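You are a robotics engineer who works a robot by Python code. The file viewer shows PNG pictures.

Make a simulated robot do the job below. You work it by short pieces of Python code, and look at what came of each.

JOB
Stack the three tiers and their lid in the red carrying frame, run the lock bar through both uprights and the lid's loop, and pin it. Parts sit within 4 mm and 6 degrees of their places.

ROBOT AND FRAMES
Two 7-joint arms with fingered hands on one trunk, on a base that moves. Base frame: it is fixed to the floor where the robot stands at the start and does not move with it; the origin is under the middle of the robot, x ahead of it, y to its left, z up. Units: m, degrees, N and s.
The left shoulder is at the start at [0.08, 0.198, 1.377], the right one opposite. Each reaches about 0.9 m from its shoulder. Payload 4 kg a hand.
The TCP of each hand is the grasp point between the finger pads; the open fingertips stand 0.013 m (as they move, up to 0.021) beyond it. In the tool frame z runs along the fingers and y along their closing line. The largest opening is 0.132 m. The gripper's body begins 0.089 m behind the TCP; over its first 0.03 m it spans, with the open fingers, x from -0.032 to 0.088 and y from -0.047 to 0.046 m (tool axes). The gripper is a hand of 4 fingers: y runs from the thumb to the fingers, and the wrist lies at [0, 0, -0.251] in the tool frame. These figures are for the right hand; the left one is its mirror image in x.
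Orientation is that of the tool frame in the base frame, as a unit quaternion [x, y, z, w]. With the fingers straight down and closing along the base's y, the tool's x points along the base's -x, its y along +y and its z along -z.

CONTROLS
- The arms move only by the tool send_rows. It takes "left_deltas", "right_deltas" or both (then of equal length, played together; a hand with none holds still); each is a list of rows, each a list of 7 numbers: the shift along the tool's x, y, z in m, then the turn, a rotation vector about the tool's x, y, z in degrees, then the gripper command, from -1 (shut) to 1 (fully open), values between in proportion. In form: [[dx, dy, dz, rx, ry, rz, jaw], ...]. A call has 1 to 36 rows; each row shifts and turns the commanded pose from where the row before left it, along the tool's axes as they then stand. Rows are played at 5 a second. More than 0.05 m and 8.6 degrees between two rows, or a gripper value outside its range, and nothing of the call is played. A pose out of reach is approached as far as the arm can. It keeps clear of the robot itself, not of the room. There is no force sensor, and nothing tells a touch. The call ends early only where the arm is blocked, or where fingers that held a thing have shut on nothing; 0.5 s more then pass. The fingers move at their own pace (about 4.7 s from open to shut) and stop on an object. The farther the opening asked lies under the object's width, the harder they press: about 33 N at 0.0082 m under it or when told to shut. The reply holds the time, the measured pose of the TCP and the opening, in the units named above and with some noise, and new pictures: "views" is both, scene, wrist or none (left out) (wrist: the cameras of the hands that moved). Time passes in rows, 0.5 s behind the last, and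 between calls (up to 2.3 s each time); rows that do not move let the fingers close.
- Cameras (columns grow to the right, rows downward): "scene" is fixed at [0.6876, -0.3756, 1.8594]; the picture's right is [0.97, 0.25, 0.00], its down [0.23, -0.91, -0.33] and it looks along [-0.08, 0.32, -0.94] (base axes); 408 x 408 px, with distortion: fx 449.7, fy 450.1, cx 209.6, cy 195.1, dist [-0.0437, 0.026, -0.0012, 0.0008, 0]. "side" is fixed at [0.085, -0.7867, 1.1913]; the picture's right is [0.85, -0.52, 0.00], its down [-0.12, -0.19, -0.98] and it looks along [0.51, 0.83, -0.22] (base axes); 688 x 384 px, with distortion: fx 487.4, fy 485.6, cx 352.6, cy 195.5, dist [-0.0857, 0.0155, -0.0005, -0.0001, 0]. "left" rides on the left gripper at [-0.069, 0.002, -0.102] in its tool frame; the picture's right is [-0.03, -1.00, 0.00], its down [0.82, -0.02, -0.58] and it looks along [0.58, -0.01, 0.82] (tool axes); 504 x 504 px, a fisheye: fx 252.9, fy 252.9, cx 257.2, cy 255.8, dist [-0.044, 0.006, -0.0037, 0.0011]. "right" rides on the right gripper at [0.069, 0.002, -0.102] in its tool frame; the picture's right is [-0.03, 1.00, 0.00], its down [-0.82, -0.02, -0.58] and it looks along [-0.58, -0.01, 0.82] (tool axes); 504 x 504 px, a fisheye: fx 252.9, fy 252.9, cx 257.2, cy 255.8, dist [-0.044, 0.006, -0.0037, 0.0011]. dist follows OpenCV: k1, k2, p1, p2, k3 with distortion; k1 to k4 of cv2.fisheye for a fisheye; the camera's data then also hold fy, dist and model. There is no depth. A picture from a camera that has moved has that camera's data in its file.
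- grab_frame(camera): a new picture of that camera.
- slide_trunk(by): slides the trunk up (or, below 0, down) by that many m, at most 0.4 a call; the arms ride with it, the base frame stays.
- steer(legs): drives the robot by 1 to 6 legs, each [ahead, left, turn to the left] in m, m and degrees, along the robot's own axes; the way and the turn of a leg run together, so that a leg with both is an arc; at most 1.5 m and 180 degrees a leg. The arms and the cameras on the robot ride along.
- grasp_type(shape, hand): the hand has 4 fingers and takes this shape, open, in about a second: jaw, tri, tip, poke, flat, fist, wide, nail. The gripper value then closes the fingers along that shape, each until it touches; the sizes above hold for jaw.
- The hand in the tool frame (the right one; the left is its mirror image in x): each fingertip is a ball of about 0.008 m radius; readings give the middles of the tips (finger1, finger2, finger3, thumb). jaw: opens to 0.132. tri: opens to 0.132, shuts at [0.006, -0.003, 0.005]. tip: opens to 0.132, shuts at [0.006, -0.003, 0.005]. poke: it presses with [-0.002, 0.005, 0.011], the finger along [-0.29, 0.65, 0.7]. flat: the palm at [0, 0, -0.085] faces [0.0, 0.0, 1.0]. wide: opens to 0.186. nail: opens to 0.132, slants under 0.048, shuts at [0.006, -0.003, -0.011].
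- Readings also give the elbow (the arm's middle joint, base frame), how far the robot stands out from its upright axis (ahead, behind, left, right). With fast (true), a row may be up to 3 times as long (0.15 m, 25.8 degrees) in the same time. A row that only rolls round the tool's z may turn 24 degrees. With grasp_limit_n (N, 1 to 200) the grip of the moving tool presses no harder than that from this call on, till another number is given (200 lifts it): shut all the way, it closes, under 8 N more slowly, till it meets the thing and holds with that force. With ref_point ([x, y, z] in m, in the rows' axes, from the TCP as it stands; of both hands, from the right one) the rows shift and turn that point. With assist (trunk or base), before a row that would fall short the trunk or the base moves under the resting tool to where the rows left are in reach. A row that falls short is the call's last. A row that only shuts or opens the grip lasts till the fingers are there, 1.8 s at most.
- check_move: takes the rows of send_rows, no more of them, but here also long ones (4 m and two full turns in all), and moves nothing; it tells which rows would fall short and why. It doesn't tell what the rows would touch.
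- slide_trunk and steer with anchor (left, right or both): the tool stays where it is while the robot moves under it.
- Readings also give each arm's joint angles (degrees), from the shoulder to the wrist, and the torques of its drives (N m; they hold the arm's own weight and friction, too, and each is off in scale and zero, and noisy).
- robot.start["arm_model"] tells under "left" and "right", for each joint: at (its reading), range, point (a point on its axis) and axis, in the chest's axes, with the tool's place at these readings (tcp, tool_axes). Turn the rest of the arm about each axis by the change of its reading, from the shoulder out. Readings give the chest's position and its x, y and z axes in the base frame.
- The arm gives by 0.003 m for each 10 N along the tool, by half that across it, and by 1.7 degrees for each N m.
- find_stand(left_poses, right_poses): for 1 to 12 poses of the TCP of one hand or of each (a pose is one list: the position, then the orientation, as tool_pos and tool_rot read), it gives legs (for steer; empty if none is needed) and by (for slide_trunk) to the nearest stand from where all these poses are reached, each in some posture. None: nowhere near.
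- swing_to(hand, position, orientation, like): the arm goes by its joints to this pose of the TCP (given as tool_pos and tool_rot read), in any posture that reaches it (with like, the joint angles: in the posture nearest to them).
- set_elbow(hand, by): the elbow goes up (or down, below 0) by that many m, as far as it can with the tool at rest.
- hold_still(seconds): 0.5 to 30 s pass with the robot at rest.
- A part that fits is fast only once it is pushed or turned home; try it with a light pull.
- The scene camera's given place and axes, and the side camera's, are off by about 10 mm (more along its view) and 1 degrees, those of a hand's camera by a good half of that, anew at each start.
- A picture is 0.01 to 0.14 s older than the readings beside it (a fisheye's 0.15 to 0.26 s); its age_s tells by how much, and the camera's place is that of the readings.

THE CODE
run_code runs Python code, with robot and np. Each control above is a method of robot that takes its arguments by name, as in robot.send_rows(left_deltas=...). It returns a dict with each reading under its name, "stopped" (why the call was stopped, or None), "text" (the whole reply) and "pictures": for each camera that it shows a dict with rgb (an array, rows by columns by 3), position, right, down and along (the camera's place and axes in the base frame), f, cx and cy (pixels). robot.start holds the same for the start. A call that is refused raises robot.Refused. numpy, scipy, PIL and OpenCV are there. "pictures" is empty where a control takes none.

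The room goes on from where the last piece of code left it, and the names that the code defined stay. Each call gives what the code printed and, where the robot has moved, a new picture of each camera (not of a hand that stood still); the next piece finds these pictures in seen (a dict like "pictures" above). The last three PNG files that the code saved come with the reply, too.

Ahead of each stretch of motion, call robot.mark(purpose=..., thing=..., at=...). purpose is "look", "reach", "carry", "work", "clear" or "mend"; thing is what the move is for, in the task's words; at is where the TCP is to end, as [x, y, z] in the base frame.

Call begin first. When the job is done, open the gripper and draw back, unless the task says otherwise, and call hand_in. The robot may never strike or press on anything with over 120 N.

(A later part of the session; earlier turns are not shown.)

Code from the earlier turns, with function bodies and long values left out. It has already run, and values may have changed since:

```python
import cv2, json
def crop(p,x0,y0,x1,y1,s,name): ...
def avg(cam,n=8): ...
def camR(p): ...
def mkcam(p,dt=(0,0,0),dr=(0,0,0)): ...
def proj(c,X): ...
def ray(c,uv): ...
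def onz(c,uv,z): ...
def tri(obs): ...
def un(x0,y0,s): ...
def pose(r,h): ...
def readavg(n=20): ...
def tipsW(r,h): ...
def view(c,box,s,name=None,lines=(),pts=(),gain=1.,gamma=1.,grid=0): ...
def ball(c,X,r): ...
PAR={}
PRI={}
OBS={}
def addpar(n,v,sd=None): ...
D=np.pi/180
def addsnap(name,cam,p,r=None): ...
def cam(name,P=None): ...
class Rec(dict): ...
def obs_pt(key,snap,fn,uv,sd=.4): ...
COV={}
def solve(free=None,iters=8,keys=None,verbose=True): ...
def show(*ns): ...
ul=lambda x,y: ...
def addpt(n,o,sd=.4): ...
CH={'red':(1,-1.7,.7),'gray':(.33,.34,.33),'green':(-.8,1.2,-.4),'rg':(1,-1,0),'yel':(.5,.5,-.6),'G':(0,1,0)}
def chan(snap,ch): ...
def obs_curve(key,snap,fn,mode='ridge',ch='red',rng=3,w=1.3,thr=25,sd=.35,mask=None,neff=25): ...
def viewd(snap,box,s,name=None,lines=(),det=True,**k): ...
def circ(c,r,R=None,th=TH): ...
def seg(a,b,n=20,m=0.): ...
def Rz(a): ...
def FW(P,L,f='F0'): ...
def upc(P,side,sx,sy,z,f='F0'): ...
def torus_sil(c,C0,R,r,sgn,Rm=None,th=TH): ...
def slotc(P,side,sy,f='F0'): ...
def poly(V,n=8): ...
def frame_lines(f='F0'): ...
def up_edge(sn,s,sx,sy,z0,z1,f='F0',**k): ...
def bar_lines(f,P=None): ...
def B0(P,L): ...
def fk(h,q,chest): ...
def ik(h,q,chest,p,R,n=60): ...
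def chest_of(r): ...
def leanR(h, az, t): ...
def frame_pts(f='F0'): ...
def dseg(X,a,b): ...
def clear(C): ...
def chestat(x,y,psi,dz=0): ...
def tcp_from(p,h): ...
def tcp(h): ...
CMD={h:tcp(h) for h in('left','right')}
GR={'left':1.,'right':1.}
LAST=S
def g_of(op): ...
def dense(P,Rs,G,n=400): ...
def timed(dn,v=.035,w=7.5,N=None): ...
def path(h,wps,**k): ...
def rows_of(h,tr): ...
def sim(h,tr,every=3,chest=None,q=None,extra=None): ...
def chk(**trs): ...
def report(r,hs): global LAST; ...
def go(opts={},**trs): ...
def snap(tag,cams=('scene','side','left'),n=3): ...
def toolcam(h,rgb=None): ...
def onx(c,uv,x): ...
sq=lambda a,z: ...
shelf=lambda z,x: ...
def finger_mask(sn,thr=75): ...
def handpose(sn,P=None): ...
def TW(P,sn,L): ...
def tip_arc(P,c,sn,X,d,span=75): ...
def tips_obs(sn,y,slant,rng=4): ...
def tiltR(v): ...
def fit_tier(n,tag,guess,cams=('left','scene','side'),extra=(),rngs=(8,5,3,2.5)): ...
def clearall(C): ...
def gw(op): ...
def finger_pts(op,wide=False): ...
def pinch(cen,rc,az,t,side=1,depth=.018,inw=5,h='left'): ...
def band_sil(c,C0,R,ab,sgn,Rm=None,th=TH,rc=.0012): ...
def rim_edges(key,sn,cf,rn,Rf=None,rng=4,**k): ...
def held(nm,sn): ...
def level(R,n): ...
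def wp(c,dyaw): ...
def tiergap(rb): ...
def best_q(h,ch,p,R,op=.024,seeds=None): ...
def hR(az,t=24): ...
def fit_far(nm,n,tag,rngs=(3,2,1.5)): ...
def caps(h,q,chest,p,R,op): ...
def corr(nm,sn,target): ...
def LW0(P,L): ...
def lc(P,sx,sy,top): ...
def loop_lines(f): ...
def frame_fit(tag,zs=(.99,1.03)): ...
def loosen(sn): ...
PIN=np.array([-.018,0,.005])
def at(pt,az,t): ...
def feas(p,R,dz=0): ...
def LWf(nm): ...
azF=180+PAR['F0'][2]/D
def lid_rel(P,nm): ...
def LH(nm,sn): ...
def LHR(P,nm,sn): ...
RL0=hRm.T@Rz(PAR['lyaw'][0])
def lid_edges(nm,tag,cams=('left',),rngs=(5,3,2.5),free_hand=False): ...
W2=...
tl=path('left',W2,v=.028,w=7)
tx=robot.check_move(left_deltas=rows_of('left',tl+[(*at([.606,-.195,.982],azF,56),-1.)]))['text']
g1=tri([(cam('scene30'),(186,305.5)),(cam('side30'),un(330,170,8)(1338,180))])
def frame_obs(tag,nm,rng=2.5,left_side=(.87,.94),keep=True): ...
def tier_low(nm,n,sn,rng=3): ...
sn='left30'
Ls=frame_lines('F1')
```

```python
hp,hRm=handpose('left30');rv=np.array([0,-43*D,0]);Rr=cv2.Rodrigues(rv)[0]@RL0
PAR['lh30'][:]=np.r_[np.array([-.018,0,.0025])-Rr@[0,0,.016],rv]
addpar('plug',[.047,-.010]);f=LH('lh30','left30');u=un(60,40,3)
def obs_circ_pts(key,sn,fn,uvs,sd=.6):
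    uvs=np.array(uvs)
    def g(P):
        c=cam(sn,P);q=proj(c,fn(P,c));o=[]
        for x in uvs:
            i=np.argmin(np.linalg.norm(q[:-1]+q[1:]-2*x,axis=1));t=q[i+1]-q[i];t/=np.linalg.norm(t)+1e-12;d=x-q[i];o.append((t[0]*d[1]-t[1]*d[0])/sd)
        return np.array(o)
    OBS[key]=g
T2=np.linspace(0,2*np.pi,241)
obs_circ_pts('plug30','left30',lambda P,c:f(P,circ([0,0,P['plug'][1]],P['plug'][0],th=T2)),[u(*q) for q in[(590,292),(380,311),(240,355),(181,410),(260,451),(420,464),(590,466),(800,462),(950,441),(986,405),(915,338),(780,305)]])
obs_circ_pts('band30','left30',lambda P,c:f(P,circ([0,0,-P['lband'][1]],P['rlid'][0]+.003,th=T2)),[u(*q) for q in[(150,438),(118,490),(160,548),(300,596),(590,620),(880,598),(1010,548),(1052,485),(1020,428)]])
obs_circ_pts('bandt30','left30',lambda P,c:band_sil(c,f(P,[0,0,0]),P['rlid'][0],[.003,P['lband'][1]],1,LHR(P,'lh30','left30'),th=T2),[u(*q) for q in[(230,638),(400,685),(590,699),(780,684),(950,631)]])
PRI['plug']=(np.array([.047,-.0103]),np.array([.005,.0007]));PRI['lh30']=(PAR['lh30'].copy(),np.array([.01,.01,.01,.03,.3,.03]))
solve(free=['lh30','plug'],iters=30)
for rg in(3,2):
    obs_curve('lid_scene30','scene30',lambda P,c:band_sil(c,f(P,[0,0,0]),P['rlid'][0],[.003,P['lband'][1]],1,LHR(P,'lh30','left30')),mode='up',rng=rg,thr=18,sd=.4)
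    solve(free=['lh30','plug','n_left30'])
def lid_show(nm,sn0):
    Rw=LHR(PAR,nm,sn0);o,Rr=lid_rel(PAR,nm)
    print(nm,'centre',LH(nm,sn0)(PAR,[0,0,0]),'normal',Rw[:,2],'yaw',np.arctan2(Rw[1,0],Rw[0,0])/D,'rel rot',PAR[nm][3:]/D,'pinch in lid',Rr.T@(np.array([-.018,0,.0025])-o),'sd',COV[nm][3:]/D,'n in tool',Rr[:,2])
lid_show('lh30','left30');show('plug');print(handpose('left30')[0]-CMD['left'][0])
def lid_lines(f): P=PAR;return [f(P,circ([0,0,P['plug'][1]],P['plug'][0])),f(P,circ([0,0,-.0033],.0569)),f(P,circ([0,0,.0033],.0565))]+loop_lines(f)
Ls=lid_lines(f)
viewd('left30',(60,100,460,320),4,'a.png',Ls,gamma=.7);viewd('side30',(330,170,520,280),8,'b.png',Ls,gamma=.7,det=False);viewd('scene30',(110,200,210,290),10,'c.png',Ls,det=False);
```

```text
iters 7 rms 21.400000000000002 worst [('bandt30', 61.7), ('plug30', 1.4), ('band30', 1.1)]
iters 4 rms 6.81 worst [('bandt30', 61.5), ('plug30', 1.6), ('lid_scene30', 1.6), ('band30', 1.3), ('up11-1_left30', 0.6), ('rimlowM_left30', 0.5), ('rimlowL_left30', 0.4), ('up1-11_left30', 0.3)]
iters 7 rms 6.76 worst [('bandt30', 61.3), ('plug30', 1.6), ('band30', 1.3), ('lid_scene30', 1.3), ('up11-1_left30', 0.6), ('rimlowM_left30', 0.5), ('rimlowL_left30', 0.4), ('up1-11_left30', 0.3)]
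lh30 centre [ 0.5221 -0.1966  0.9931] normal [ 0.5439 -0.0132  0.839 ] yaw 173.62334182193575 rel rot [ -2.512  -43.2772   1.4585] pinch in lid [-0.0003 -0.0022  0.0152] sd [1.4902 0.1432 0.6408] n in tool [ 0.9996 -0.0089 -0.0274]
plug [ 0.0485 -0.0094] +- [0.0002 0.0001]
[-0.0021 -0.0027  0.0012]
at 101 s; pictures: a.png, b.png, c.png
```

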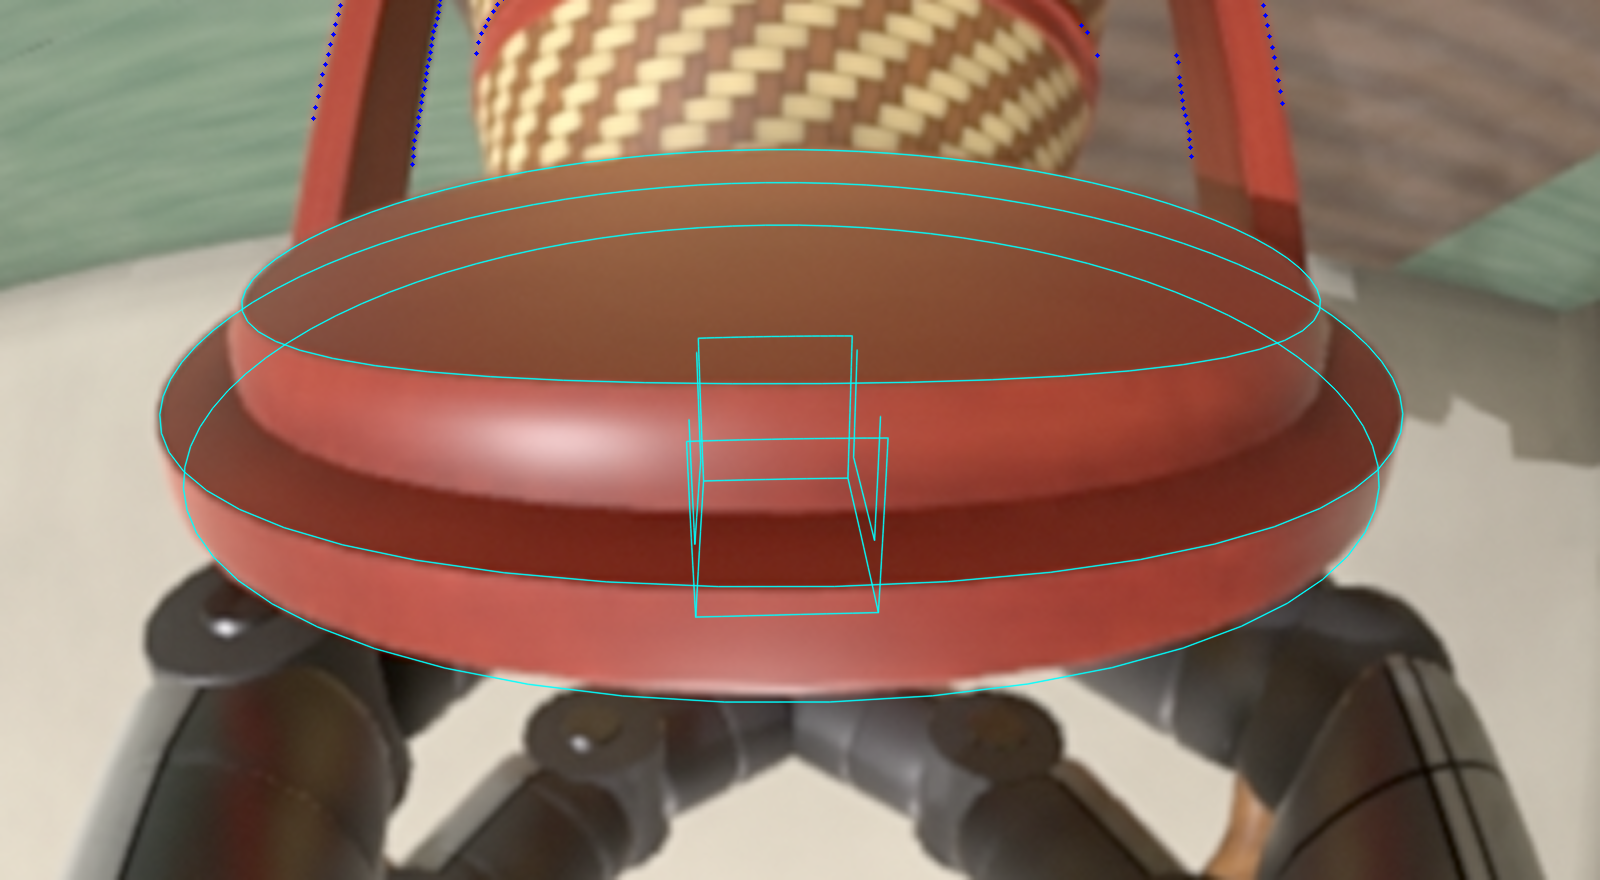

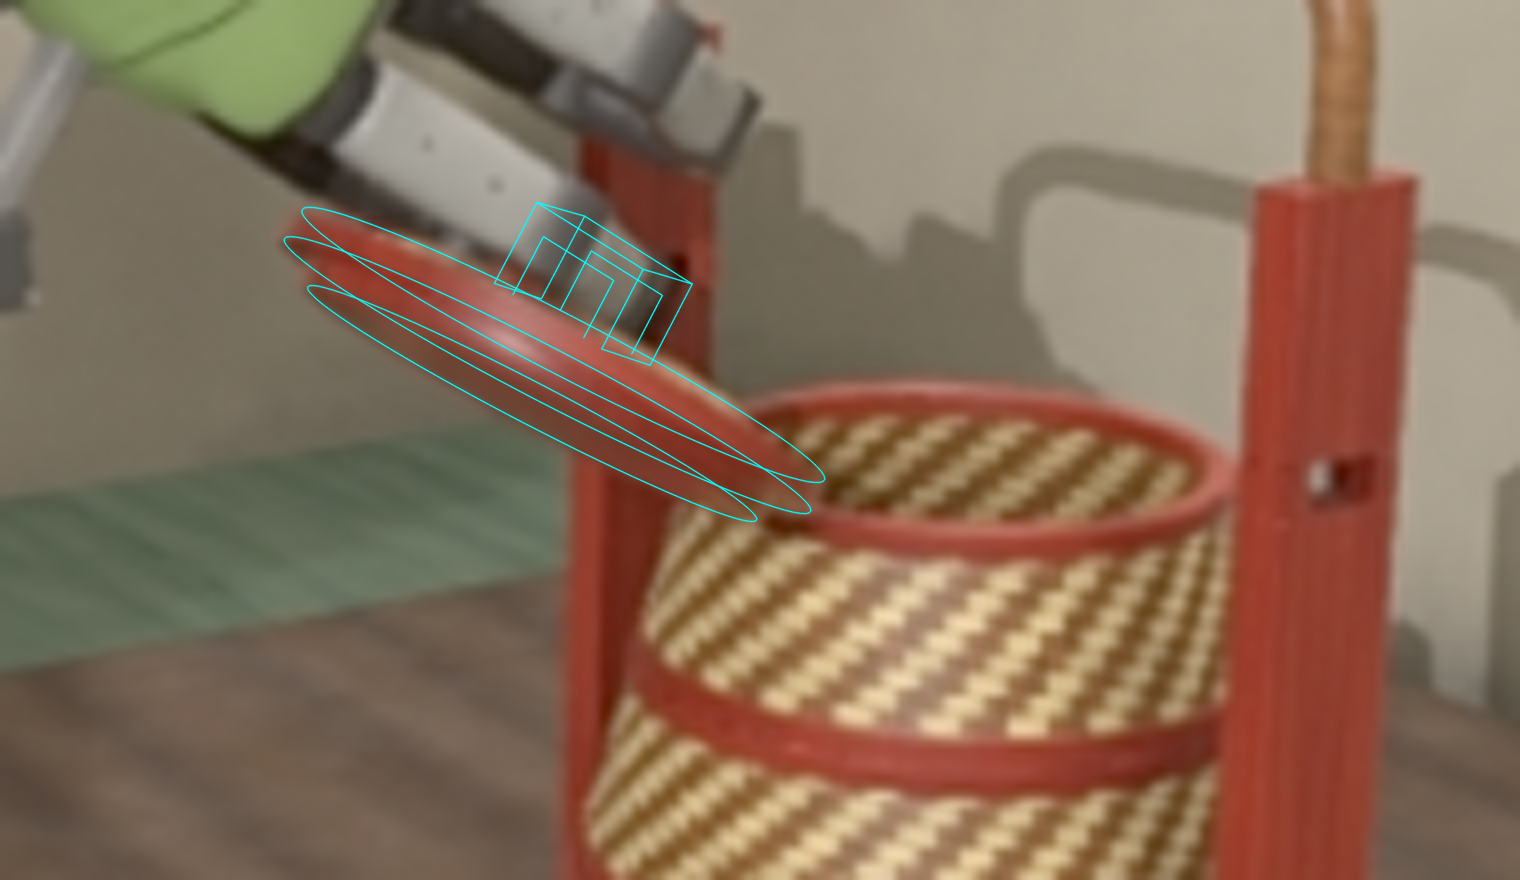

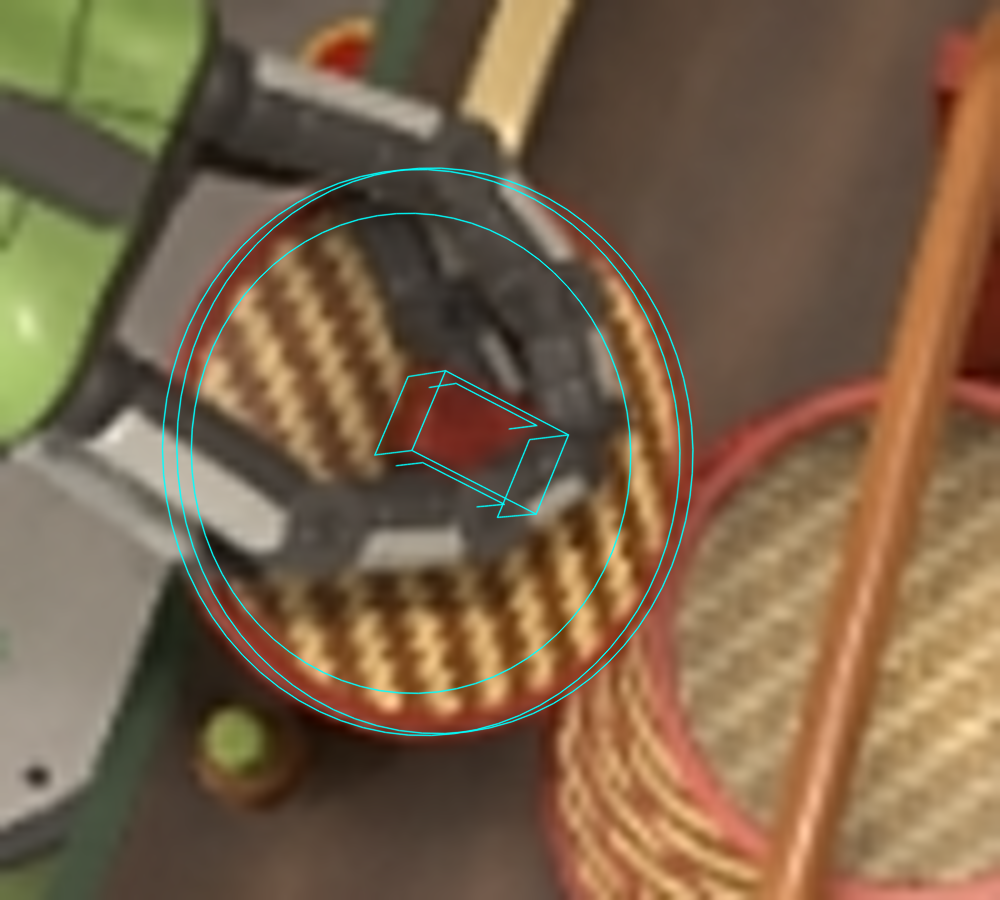

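```python
OBS.pop('bandt30');FP=frame_pts('F1');azF=180+PAR['F1'][2]/D
o,Rr=lid_rel(PAR,'lh30');e=np.array([-.0005,-.0012,.0012])
Rf=level(leanR('left',azF,88.4),Rr[:,2]);S30=PAR['S_30']
pf=np.array([S30[0]-.0008,S30[1]+.0004,.979])-Rf@o-e
W=[at([.531,-.192,1.016],177.5,58),at([.563,-.198,1.014],179,70),at([.595,-.202,1.005],180.7,83),(pf,Rf)]
tl=path('left',W,v=.014,w=5)
low=lambda p,R:'lid low %.3f'%min((p+(circ([0,0,-.0094],.0485)@Rr.T+o)@R.T)[:,2].min(),(p+(circ([0,0,-.0033],.057)@Rr.T+o)@R.T)[:,2].min())+' wrist %s'%np.round(p-.251*R[:,2],3)
q=sim('left',tl+[(pf-[0,0,.015],Rf,-1.)],1,extra=low)
chk(left=tl+[(pf-[0,0,.015],Rf,-1.)])
cs=caps('left',q,chest_of(LAST),pf-[0,0,.015],Rf,0)
for n,a,b,rr in cs:
    if n=='cam': print(a,b,[np.linalg.norm(x[:2]-S30[:2])-(.056+.22*(.958-x[2]))-rr for x in(a,b)])
print(fk('right',LAST['right_joint angles'],chest_of(LAST))[2])
```

```text
0 [ 0.539 -0.192  1.025] [-64  -6  50  94  71 137  81] 0.0 f0 0.067 ymax 0.254 elb z 0.96 lid low 0.962 wrist [ 0.331 -0.183  1.165]
1 [ 0.537 -0.192  1.033] [-65  -6  51  94  69 136  81] 0.0 f0 0.065 ymax 0.254 elb z 0.96 lid low 0.971 wrist [ 0.325 -0.183  1.168]
2 [ 0.542 -0.193  1.034] [-65  -6  47  95  70 130  87] 0.0 f0 0.061 ymax 0.253 elb z 0.95 lid low 0.973 wrist [ 0.32  -0.186  1.151]
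3 [ 0.555 -0.196  1.033] [-65  -5  43  96  72 123  93] 0.0 f0 0.051 ymax 0.251 elb z 0.95 lid low 0.975 wrist [ 0.325 -0.19   1.133]
4 [ 0.567 -0.198  1.032] [-64  -5  40  96  72 116  99] 0.0 f0 0.042 ymax 0.25 elb z 0.94 lid low 0.977 wrist [ 0.329 -0.195  1.114]
5 [ 0.576 -0.2    1.03 ] [-64  -4  37  95  72 111 105] 0.0 f0 0.038 ymax 0.25 elb z 0.93 lid low 0.977 wrist [ 0.333 -0.199  1.092]
6 [ 0.586 -0.202  1.026] [-63  -4  34  94  71 105 112] 0.0 f0 0.035 ymax 0.249 elb z 0.93 lid low 0.977 wrist [ 0.338 -0.203  1.068]
7 [ 0.597 -0.202  1.022] [-62  -4  32  92  70 100 118] 0.0 f0 0.034 ymax 0.248 elb z 0.92 lid low 0.975 wrist [ 0.348 -0.206  1.047]
8 [ 0.609 -0.201  1.016] [-60  -4  30  91  70  97 121] 0.0 f0 0.037 ymax 0.247 elb z 0.92 lid low 0.972 wrist [ 0.359 -0.206  1.032]
9 [ 0.617 -0.199  1.013] [-59  -3  29  91  70  94 124] 0.0 f0 0.04 ymax 0.246 elb z 0.92 lid low 0.970 wrist [ 0.367 -0.205  1.023]
10 [ 0.621 -0.199  1.011] [-58  -3  28  90  70  93 125] 0.0 f1 0.041 ymax 0.246 elb z 0.92 lid low 0.968 wrist [ 0.37  -0.205  1.018]
11 [ 0.621 -0.199  0.996] [-58  -3  27  89  69  93 128] 0.0 f2 0.046 ymax 0.246 elb z 0.92 lid low 0.953 wrist [ 0.37  -0.205  1.003]
every row is in reach
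left fingertips at the last pose, as now bent (base frame): [[0.622, -0.205, 0.979], [0.625, -0.206, 1.015], [0.625, -0.195, 1.015], [0.623, -0.194, 0.978]]
[ 0.5106 -0.2013  0.9691] [ 0.5134 -0.2008  0.927 ] [np.float64(0.0391876933799427), np.float64(0.02709457437181322)]
[[ 0.1574 -0.2131  1.3236]
 [ 0.1575 -0.213   1.2235]
 [ 0.147  -0.1485  1.0689]
 [ 0.1675 -0.2721  0.9515]
 [ 0.1841 -0.3726  0.9304]
 [ 0.2175 -0.5751  0.9612]
 [ 0.2176 -0.5749  0.8912]]
at 101 s; pictures: scene, side
```

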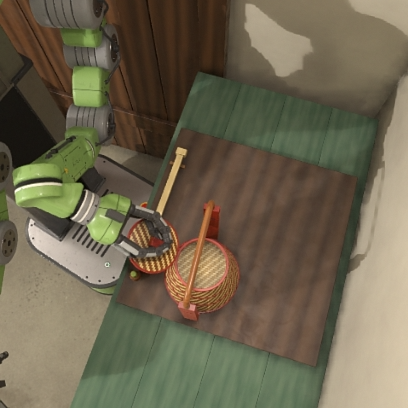

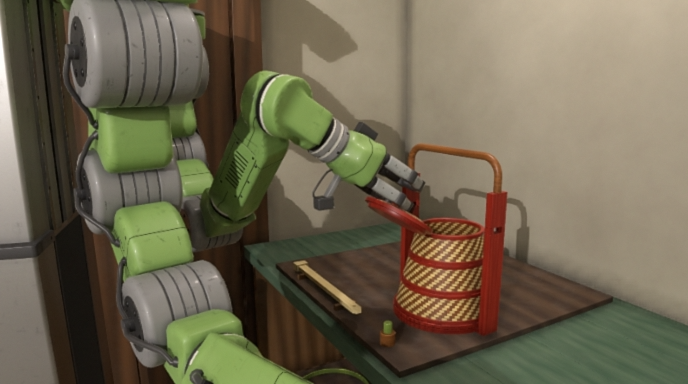

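```python
robot.mark(purpose='mend',thing='lid',at=pf.tolist())
r=go(left=tl);snap(31);loosen('left31')
addpar('lh31',PAR['lh30']);f=LH('lh31','left31');Ls=lid_lines(f)
viewd('left31',(0,0,504,480),3,'a.png',Ls[:3]+frame_lines('F1')+[circ(S30[:3],.056)],gamma=.7);viewd('side31',(330,170,520,280),8,'b.png',Ls[:3],gamma=.7,det=False);viewd('scene31',(140,210,250,320),10,'c.png',det=False);
```

```text
t 104.0 stopped None chest [0.1354, -0.0022, 1.2241]
left tcp [ 0.6214 -0.199   1.0128] err mm [ 0.  -0.2  1.7] deg [-0.43 -0.11 -0.24] read [0.6212, -0.1998, 1.0133] open 0.0005 
 q [-58.6, -3.4, 28.5, 90.6, 69.9, 92.9, 125.6] tau [-0.45, 9.17, 9.93, 6.99, -1.2, -0.95, 0.01] 
 tips [[-0.0174, 0.0051, 0.0019], [0.0178, 0.0057, 0.0052], [0.0189, -0.0052, 0.005], [-0.0189, -0.0063, 0.0038]]
at 104 s; pictures: scene, left, side, a.png, b.png, c.png
```

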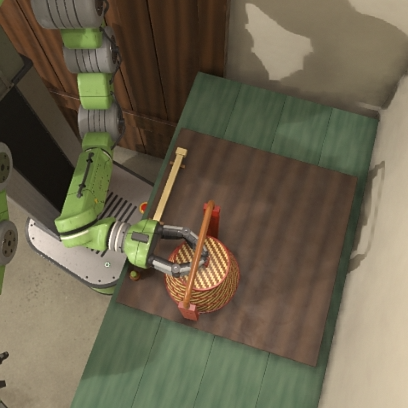

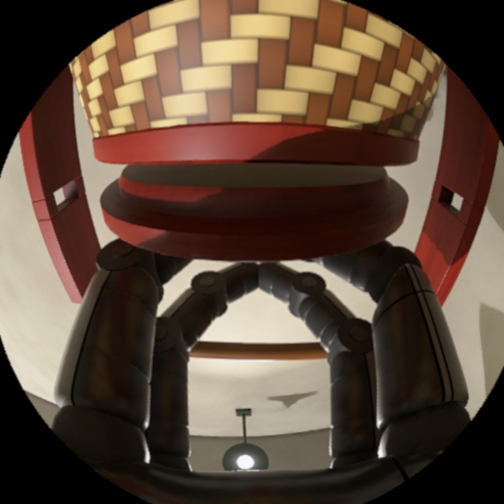

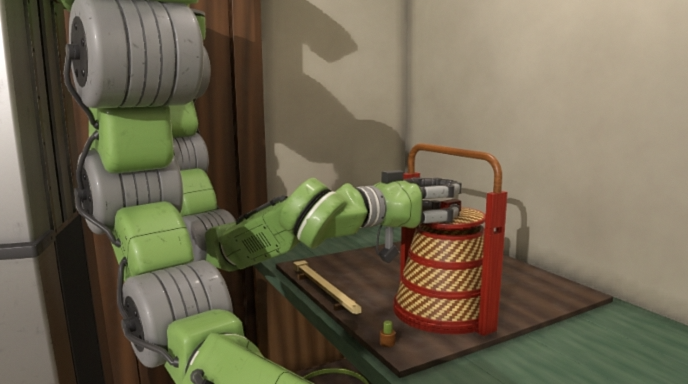

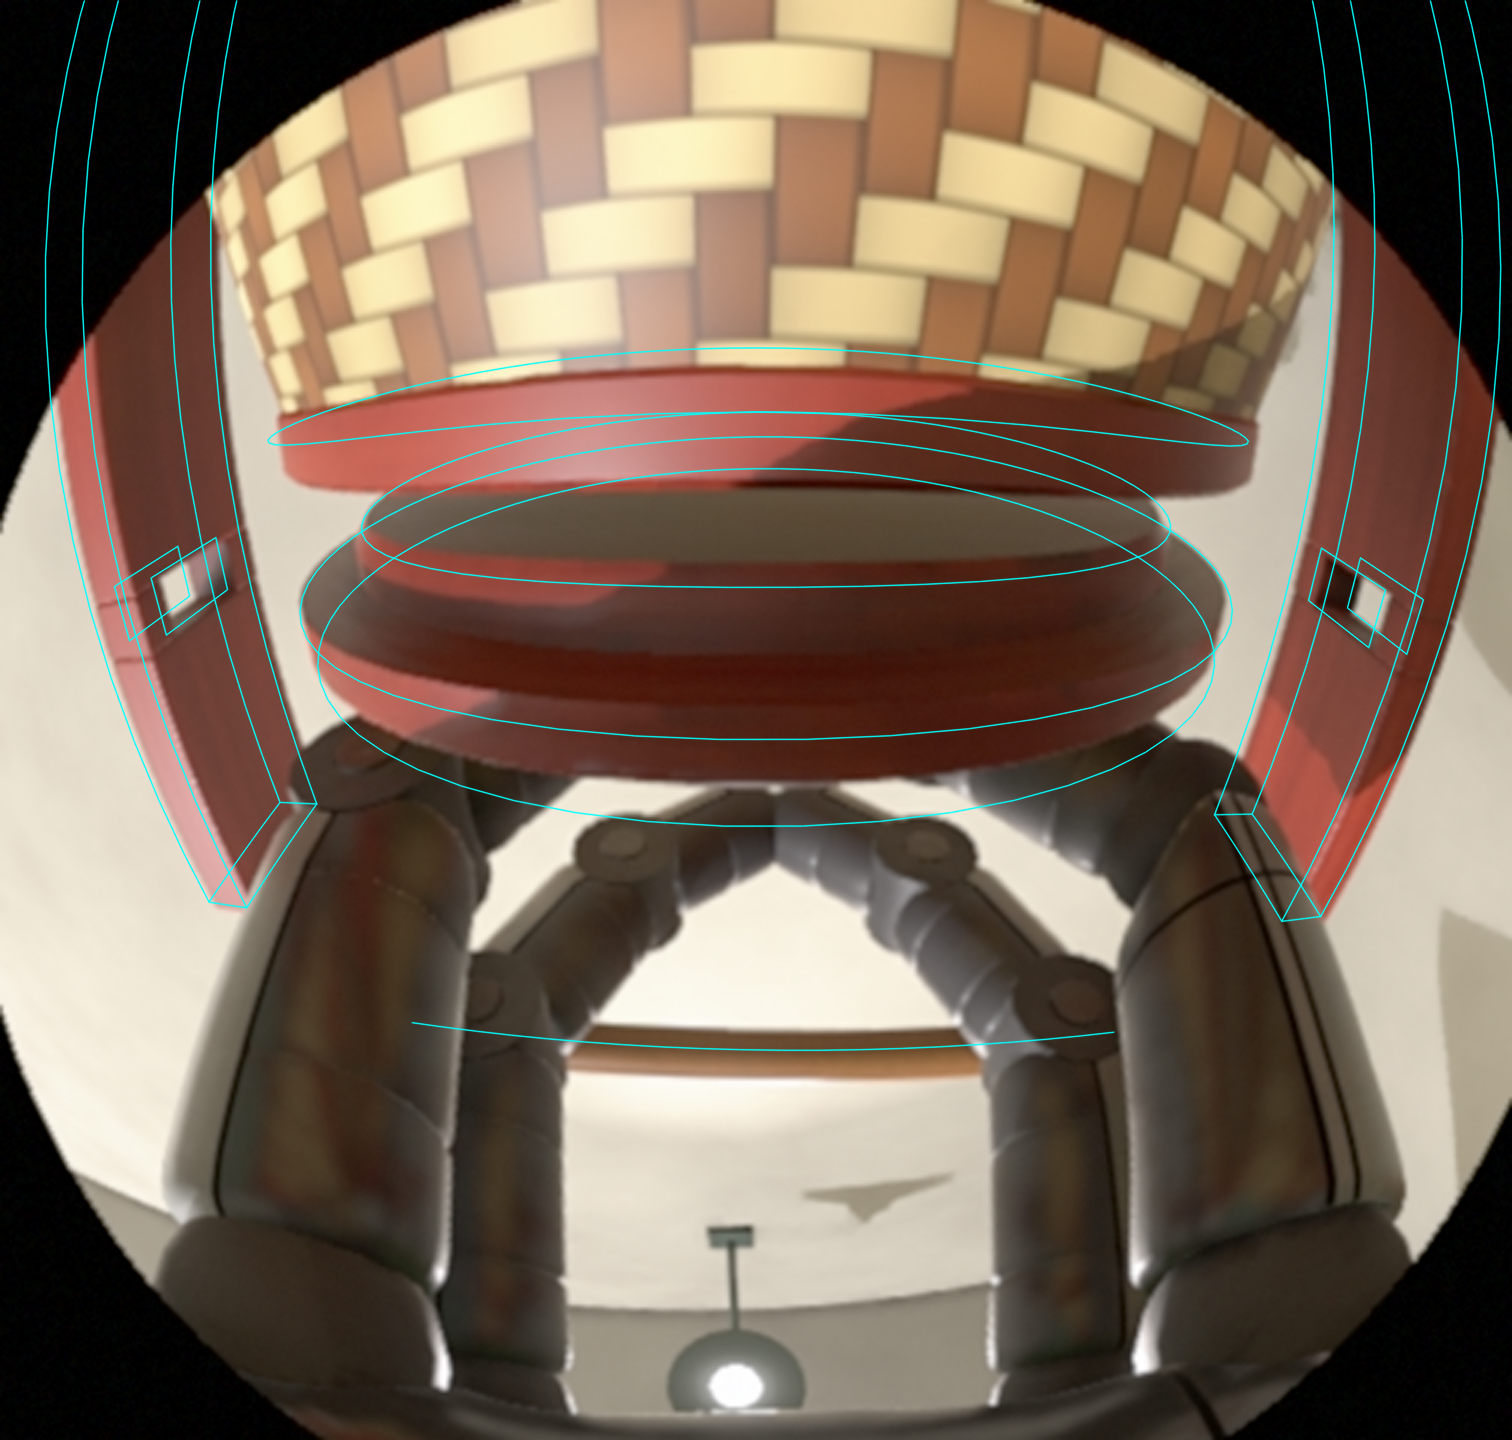

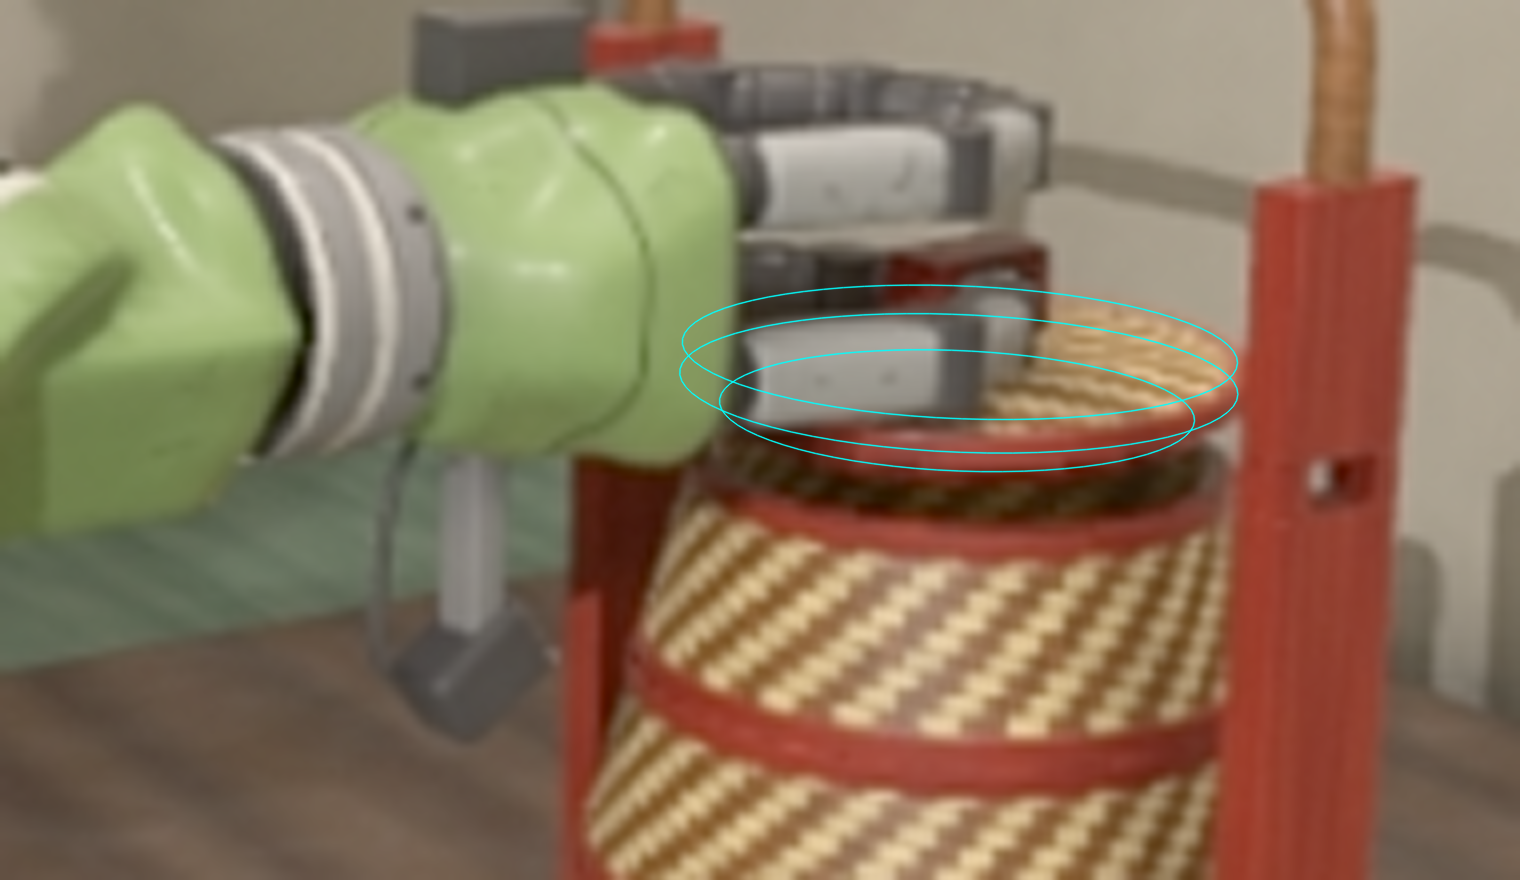

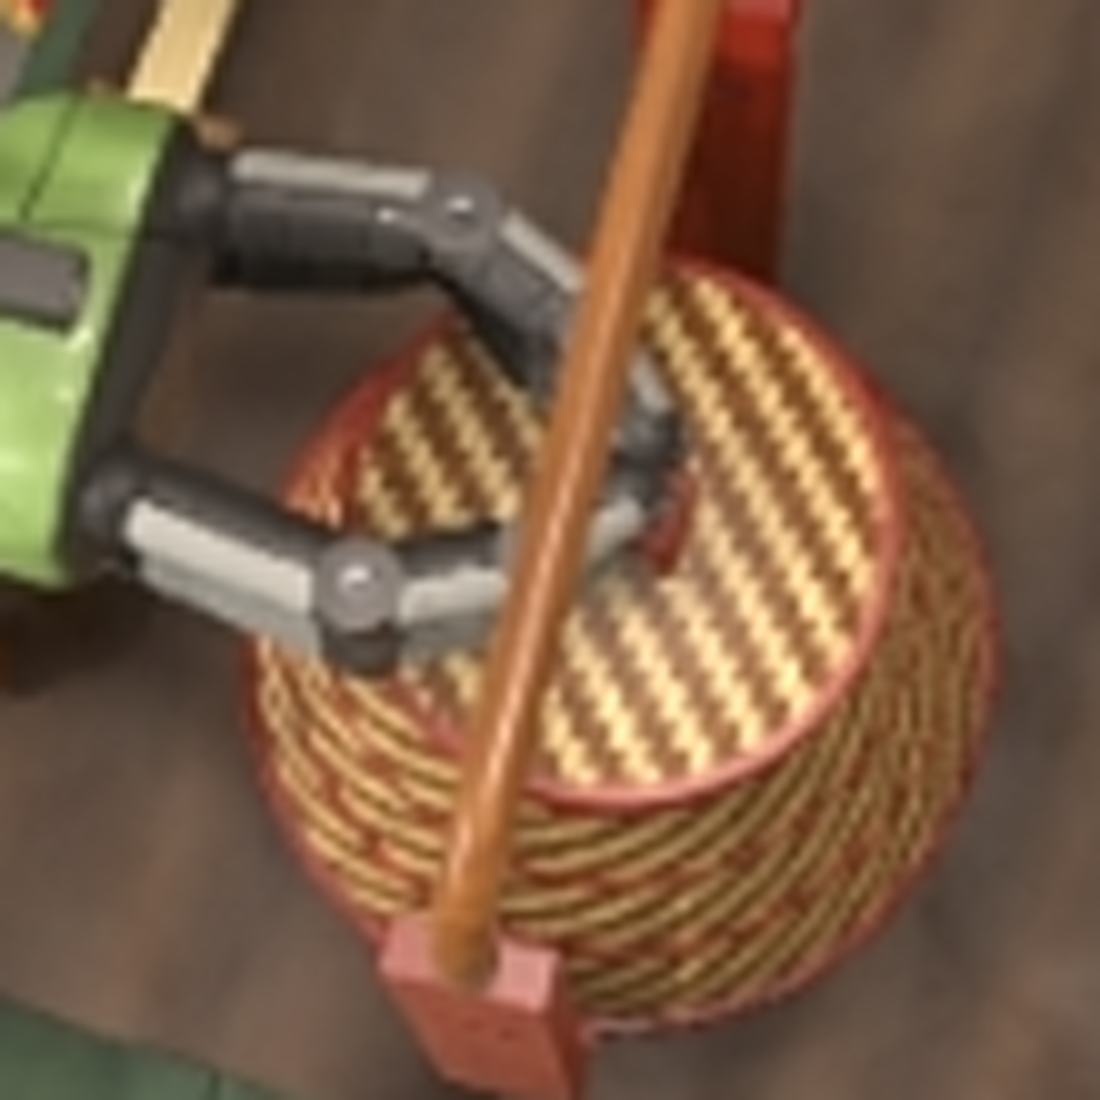

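```python
import inspect
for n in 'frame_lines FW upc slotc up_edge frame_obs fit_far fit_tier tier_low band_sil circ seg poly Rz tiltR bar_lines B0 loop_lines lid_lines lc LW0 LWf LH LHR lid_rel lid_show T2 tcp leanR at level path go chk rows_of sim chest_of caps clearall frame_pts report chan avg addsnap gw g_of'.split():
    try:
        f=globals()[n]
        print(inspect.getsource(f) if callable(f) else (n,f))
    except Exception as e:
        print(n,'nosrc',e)
print([k for k in OBS if '30' in k or '31' in k])
show(*[k for k in PAR if k.startswith('lh') or k.startswith('lid') or k.startswith('loop') or k.startswith('bar')])
print(CMD,GR,PIN)
```

```text
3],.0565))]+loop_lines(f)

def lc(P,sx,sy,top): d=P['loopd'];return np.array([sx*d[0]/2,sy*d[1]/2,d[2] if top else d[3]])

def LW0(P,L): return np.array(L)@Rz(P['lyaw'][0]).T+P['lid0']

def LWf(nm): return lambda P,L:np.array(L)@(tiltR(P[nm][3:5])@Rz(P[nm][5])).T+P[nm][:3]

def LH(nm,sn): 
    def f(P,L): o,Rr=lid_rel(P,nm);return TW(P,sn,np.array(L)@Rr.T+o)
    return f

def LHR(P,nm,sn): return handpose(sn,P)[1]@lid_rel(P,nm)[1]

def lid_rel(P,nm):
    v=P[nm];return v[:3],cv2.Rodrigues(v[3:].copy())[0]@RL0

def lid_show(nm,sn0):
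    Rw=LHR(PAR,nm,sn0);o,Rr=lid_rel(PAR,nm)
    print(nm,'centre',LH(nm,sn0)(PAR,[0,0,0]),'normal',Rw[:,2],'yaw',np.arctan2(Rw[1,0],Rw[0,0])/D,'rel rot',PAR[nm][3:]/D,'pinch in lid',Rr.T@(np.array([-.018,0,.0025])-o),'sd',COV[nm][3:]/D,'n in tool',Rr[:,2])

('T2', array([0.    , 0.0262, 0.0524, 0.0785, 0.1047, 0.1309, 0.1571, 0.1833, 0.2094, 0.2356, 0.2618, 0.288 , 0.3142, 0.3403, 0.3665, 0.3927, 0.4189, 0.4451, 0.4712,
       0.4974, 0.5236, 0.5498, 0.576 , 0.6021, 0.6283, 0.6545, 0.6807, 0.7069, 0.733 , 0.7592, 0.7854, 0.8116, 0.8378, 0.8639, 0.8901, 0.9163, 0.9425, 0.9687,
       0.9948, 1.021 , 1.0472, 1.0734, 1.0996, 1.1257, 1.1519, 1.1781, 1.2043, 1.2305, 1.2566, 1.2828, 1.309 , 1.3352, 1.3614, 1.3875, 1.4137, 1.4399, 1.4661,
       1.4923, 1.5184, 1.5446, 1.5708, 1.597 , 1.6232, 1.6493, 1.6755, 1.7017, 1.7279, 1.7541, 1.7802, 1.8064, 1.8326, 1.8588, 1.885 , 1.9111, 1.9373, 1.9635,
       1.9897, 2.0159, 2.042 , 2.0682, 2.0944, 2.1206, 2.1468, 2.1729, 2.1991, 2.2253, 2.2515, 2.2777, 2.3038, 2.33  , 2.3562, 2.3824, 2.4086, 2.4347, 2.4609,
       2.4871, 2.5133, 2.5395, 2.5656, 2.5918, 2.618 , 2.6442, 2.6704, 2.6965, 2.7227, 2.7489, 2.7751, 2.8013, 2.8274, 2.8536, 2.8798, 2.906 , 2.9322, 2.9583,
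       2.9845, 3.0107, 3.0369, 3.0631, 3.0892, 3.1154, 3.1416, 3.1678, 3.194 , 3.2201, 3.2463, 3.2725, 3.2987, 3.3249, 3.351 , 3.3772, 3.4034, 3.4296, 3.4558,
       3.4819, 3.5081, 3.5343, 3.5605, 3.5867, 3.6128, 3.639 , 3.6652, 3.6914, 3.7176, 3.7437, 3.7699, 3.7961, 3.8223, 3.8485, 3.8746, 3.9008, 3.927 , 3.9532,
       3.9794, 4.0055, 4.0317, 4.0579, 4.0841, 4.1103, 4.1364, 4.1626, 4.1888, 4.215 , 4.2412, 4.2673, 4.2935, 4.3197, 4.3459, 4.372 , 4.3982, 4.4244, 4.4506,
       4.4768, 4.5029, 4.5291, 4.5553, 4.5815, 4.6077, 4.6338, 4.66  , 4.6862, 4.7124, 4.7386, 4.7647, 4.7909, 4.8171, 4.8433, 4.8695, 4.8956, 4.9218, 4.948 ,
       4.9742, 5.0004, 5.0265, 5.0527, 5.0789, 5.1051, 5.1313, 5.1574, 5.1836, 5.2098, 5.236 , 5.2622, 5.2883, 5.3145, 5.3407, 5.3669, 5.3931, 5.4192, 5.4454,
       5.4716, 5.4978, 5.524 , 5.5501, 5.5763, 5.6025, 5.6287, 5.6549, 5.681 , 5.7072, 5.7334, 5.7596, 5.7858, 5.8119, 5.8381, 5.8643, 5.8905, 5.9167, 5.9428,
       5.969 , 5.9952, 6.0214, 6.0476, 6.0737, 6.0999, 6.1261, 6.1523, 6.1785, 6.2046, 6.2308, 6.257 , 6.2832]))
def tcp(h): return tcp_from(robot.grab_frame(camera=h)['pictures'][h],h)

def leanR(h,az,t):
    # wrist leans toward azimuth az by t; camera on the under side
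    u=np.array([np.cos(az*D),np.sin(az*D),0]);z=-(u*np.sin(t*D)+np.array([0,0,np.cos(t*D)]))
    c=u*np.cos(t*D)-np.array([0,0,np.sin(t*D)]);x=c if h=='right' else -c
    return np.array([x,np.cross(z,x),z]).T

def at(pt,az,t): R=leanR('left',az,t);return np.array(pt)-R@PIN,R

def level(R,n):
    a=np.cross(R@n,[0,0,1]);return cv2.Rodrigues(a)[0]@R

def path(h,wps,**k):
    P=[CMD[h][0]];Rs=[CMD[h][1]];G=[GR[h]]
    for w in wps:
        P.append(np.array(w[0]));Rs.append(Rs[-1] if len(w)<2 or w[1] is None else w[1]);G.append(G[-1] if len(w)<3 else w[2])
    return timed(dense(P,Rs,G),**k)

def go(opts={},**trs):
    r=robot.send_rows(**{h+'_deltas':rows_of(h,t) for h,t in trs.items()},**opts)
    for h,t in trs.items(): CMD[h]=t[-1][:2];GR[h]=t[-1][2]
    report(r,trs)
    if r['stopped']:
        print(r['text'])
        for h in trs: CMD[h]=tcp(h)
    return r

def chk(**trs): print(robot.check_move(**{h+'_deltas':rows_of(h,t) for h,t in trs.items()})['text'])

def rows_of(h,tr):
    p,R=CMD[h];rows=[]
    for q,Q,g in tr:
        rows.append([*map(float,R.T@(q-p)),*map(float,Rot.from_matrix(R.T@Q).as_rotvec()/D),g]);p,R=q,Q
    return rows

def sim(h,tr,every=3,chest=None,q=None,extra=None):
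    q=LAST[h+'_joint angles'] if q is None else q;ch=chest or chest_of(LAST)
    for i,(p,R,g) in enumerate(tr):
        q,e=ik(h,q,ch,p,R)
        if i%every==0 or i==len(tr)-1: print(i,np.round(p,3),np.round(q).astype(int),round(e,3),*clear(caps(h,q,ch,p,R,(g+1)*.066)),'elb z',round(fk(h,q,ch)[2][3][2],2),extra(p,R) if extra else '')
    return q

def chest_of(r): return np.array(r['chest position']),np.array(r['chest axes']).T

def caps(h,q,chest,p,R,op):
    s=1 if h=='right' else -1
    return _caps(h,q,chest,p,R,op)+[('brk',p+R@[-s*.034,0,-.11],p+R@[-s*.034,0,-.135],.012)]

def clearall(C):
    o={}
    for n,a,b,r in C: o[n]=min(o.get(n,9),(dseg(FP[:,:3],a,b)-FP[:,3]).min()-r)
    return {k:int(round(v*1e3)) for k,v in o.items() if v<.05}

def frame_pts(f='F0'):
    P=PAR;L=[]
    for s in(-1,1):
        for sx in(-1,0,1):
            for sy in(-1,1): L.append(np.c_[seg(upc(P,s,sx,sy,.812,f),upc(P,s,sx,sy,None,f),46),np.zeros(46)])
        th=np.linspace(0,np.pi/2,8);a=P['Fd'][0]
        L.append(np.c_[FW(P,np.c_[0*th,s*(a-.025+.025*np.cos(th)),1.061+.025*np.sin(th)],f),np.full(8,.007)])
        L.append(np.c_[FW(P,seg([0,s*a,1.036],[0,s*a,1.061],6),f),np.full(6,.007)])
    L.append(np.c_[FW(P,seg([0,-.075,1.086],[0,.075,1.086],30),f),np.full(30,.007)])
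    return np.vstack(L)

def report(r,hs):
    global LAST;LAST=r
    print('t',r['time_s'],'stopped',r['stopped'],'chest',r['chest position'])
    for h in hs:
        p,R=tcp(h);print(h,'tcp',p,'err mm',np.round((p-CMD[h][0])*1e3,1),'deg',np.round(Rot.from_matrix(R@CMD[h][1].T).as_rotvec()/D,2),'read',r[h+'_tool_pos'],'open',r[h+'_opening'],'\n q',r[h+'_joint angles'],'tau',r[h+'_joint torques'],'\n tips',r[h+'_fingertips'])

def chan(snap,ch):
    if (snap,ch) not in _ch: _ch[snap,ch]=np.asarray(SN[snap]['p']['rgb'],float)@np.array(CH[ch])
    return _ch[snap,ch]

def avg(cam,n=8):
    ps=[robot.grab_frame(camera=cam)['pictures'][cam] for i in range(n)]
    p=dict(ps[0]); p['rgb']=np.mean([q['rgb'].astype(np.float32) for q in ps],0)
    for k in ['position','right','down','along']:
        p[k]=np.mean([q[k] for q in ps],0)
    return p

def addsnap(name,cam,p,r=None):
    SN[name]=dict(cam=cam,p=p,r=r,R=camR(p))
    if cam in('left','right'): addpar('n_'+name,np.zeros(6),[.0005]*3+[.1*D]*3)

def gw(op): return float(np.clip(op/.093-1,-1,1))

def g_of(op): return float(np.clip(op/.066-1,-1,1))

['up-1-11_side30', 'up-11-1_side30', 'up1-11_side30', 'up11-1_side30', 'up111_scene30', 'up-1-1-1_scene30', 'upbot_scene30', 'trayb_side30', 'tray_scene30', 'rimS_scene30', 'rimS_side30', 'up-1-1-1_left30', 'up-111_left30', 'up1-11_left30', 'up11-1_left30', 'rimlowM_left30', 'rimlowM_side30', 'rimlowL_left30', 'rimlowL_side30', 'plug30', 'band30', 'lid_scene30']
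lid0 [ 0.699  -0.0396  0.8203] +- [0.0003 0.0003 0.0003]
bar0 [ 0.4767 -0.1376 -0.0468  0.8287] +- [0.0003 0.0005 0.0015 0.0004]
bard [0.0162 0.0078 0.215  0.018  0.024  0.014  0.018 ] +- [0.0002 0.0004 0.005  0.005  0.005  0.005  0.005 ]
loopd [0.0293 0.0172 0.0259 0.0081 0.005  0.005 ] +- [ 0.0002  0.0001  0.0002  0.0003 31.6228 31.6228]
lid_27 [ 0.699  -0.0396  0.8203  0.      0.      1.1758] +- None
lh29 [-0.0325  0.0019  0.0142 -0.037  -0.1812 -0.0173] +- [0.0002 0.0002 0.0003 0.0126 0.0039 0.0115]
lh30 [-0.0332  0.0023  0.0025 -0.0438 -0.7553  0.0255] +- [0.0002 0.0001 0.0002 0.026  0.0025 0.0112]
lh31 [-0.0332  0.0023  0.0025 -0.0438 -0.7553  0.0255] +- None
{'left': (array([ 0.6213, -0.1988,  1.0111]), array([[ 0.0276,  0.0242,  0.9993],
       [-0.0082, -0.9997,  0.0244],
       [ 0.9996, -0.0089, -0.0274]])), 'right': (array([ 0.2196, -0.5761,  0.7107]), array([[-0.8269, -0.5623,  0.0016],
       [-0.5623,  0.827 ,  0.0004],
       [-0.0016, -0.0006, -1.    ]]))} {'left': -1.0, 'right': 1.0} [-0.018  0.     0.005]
at 104 s; pictures: none, as the robot has not moved
```

```python
print(RL0,CH)
show('Fd','F1','lyaw','S_30')
print(list(PAR))
```

```text
[[-0.7057  0.0098  0.7084]
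 [-0.001   0.9999 -0.0149]
 [-0.7085 -0.0112 -0.7057]] {'red': (1, -1.7, 0.7), 'gray': (0.33, 0.34, 0.33), 'green': (-0.8, 1.2, -0.4), 'rg': (1, -1, 0), 'yel': (0.5, 0.5, -0.6), 'G': (0, 1, 0)}
Fd [0.0983 0.0107 0.0317 1.0358] +- [0.0001 0.0002 0.0002 0.0004]
F1 [ 0.6208 -0.2017  0.0242] +- [0.0001 0.0001 0.0014]
lyaw [1.1758] +- [0.0042]
S_30 [ 0.6233 -0.2024  0.9578 -0.0033 -0.004 ] +- [0.0002 0.0002 0.0002 0.004  0.0043]
['cam_scene', 'cam_side', 'cam_left', 'cam_right', 'int_scene', 'int_side', 'int_left', 'int_right', 'n_right0', 'n_left0', 'p_board_nr', 'p_board_nl', 'p_pin_top', 'p_bar_hole', 'p_estop', 'p_s1', 'p_s2', 'p_s3', 'p_s4', 'p_s5', 'p_s6', 'p_tablecorner', 'p_board_fr', 'S0', 'rS', 'M0', 'rM', 'L0', 'rL', 'lid0', 'rlid', 'tray0', 'rtray', 'F0', 'zb', 'Fd', 'slot', 'hz', 'trayd', 'low', 'rb', 'bar0', 'bard', 'n_left1', 'n_right1', 'n_left2', 'rbt', 'n_left3', 'rtip', 'n_left4', 'L_4', 'n_left5', 'L_5', 'n_left6', 'L_6', 'n_left7', 'L_7', 'n_left8', 'L_8', 'n_left9', 'L_9', 'n_left10', 'L_10', 'n_left11', 'L_11', 'M1', 'n_left12', 'L_12', 'band', 'n_left13', 'L_13', 'n_left14', 'L_14', 'n_left15', 'L_15', 'n_left16', 'L_16', 'n_left17', 'L_17', 'n_left18', 'M_18', 'Lp', 'n_left19', 'M_19', 'n_left20', 'M_20', 'n_left21', 'M_21', 'n_left22', 'S_22', 'Mp', 'n_left23', 'S_23', 'n_left24', 'S_24', 'n_left25', 'S_25', 'lyaw', 'loopd', 'lband', 'F_3', 'F_13', 'F_18', 'F_22', 'F_25', 'n_left26', 'Sp', 'n_left27', 'lid_27', 'n_left28', 'n_left29', 'lh29', 'n_left30', 'lh30', 'F1', 'S_30', 'M_30', 'L_30', 'plug', 'n_left31', 'lh31']
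at 104 s; pictures: none, as the robot has not moved
```

```python
sn='left31'
f31=LH('lh31',sn)
view(cam(sn),(0,0,504,504),3,'a.png',lines=frame_lines('F1')+lid_lines(f31),gamma=.7)
view(cam(sn),(0,0,504,504),3,'b.png',gamma=.7)
print(PAR['plug'],PAR['band'],PAR['rS'],PAR['lband'])
c=cam('side31');print(proj(c,[.62,-.2,.98]))
q=proj(c,[.62,-.2,.98])[0].astype(int)
view(c,(q[0]-90,q[1]-80,q[0]+90,q[1]+60),7,'c.png',gamma=.7,lines=lid_lines(f31))
```

```text
[ 0.0485 -0.0094] [0.0028 0.0033] [0.0532] [0.003  0.0033]
[[447.1695 214.6948]]
at 104 s; pictures: a.png, b.png, c.png
```

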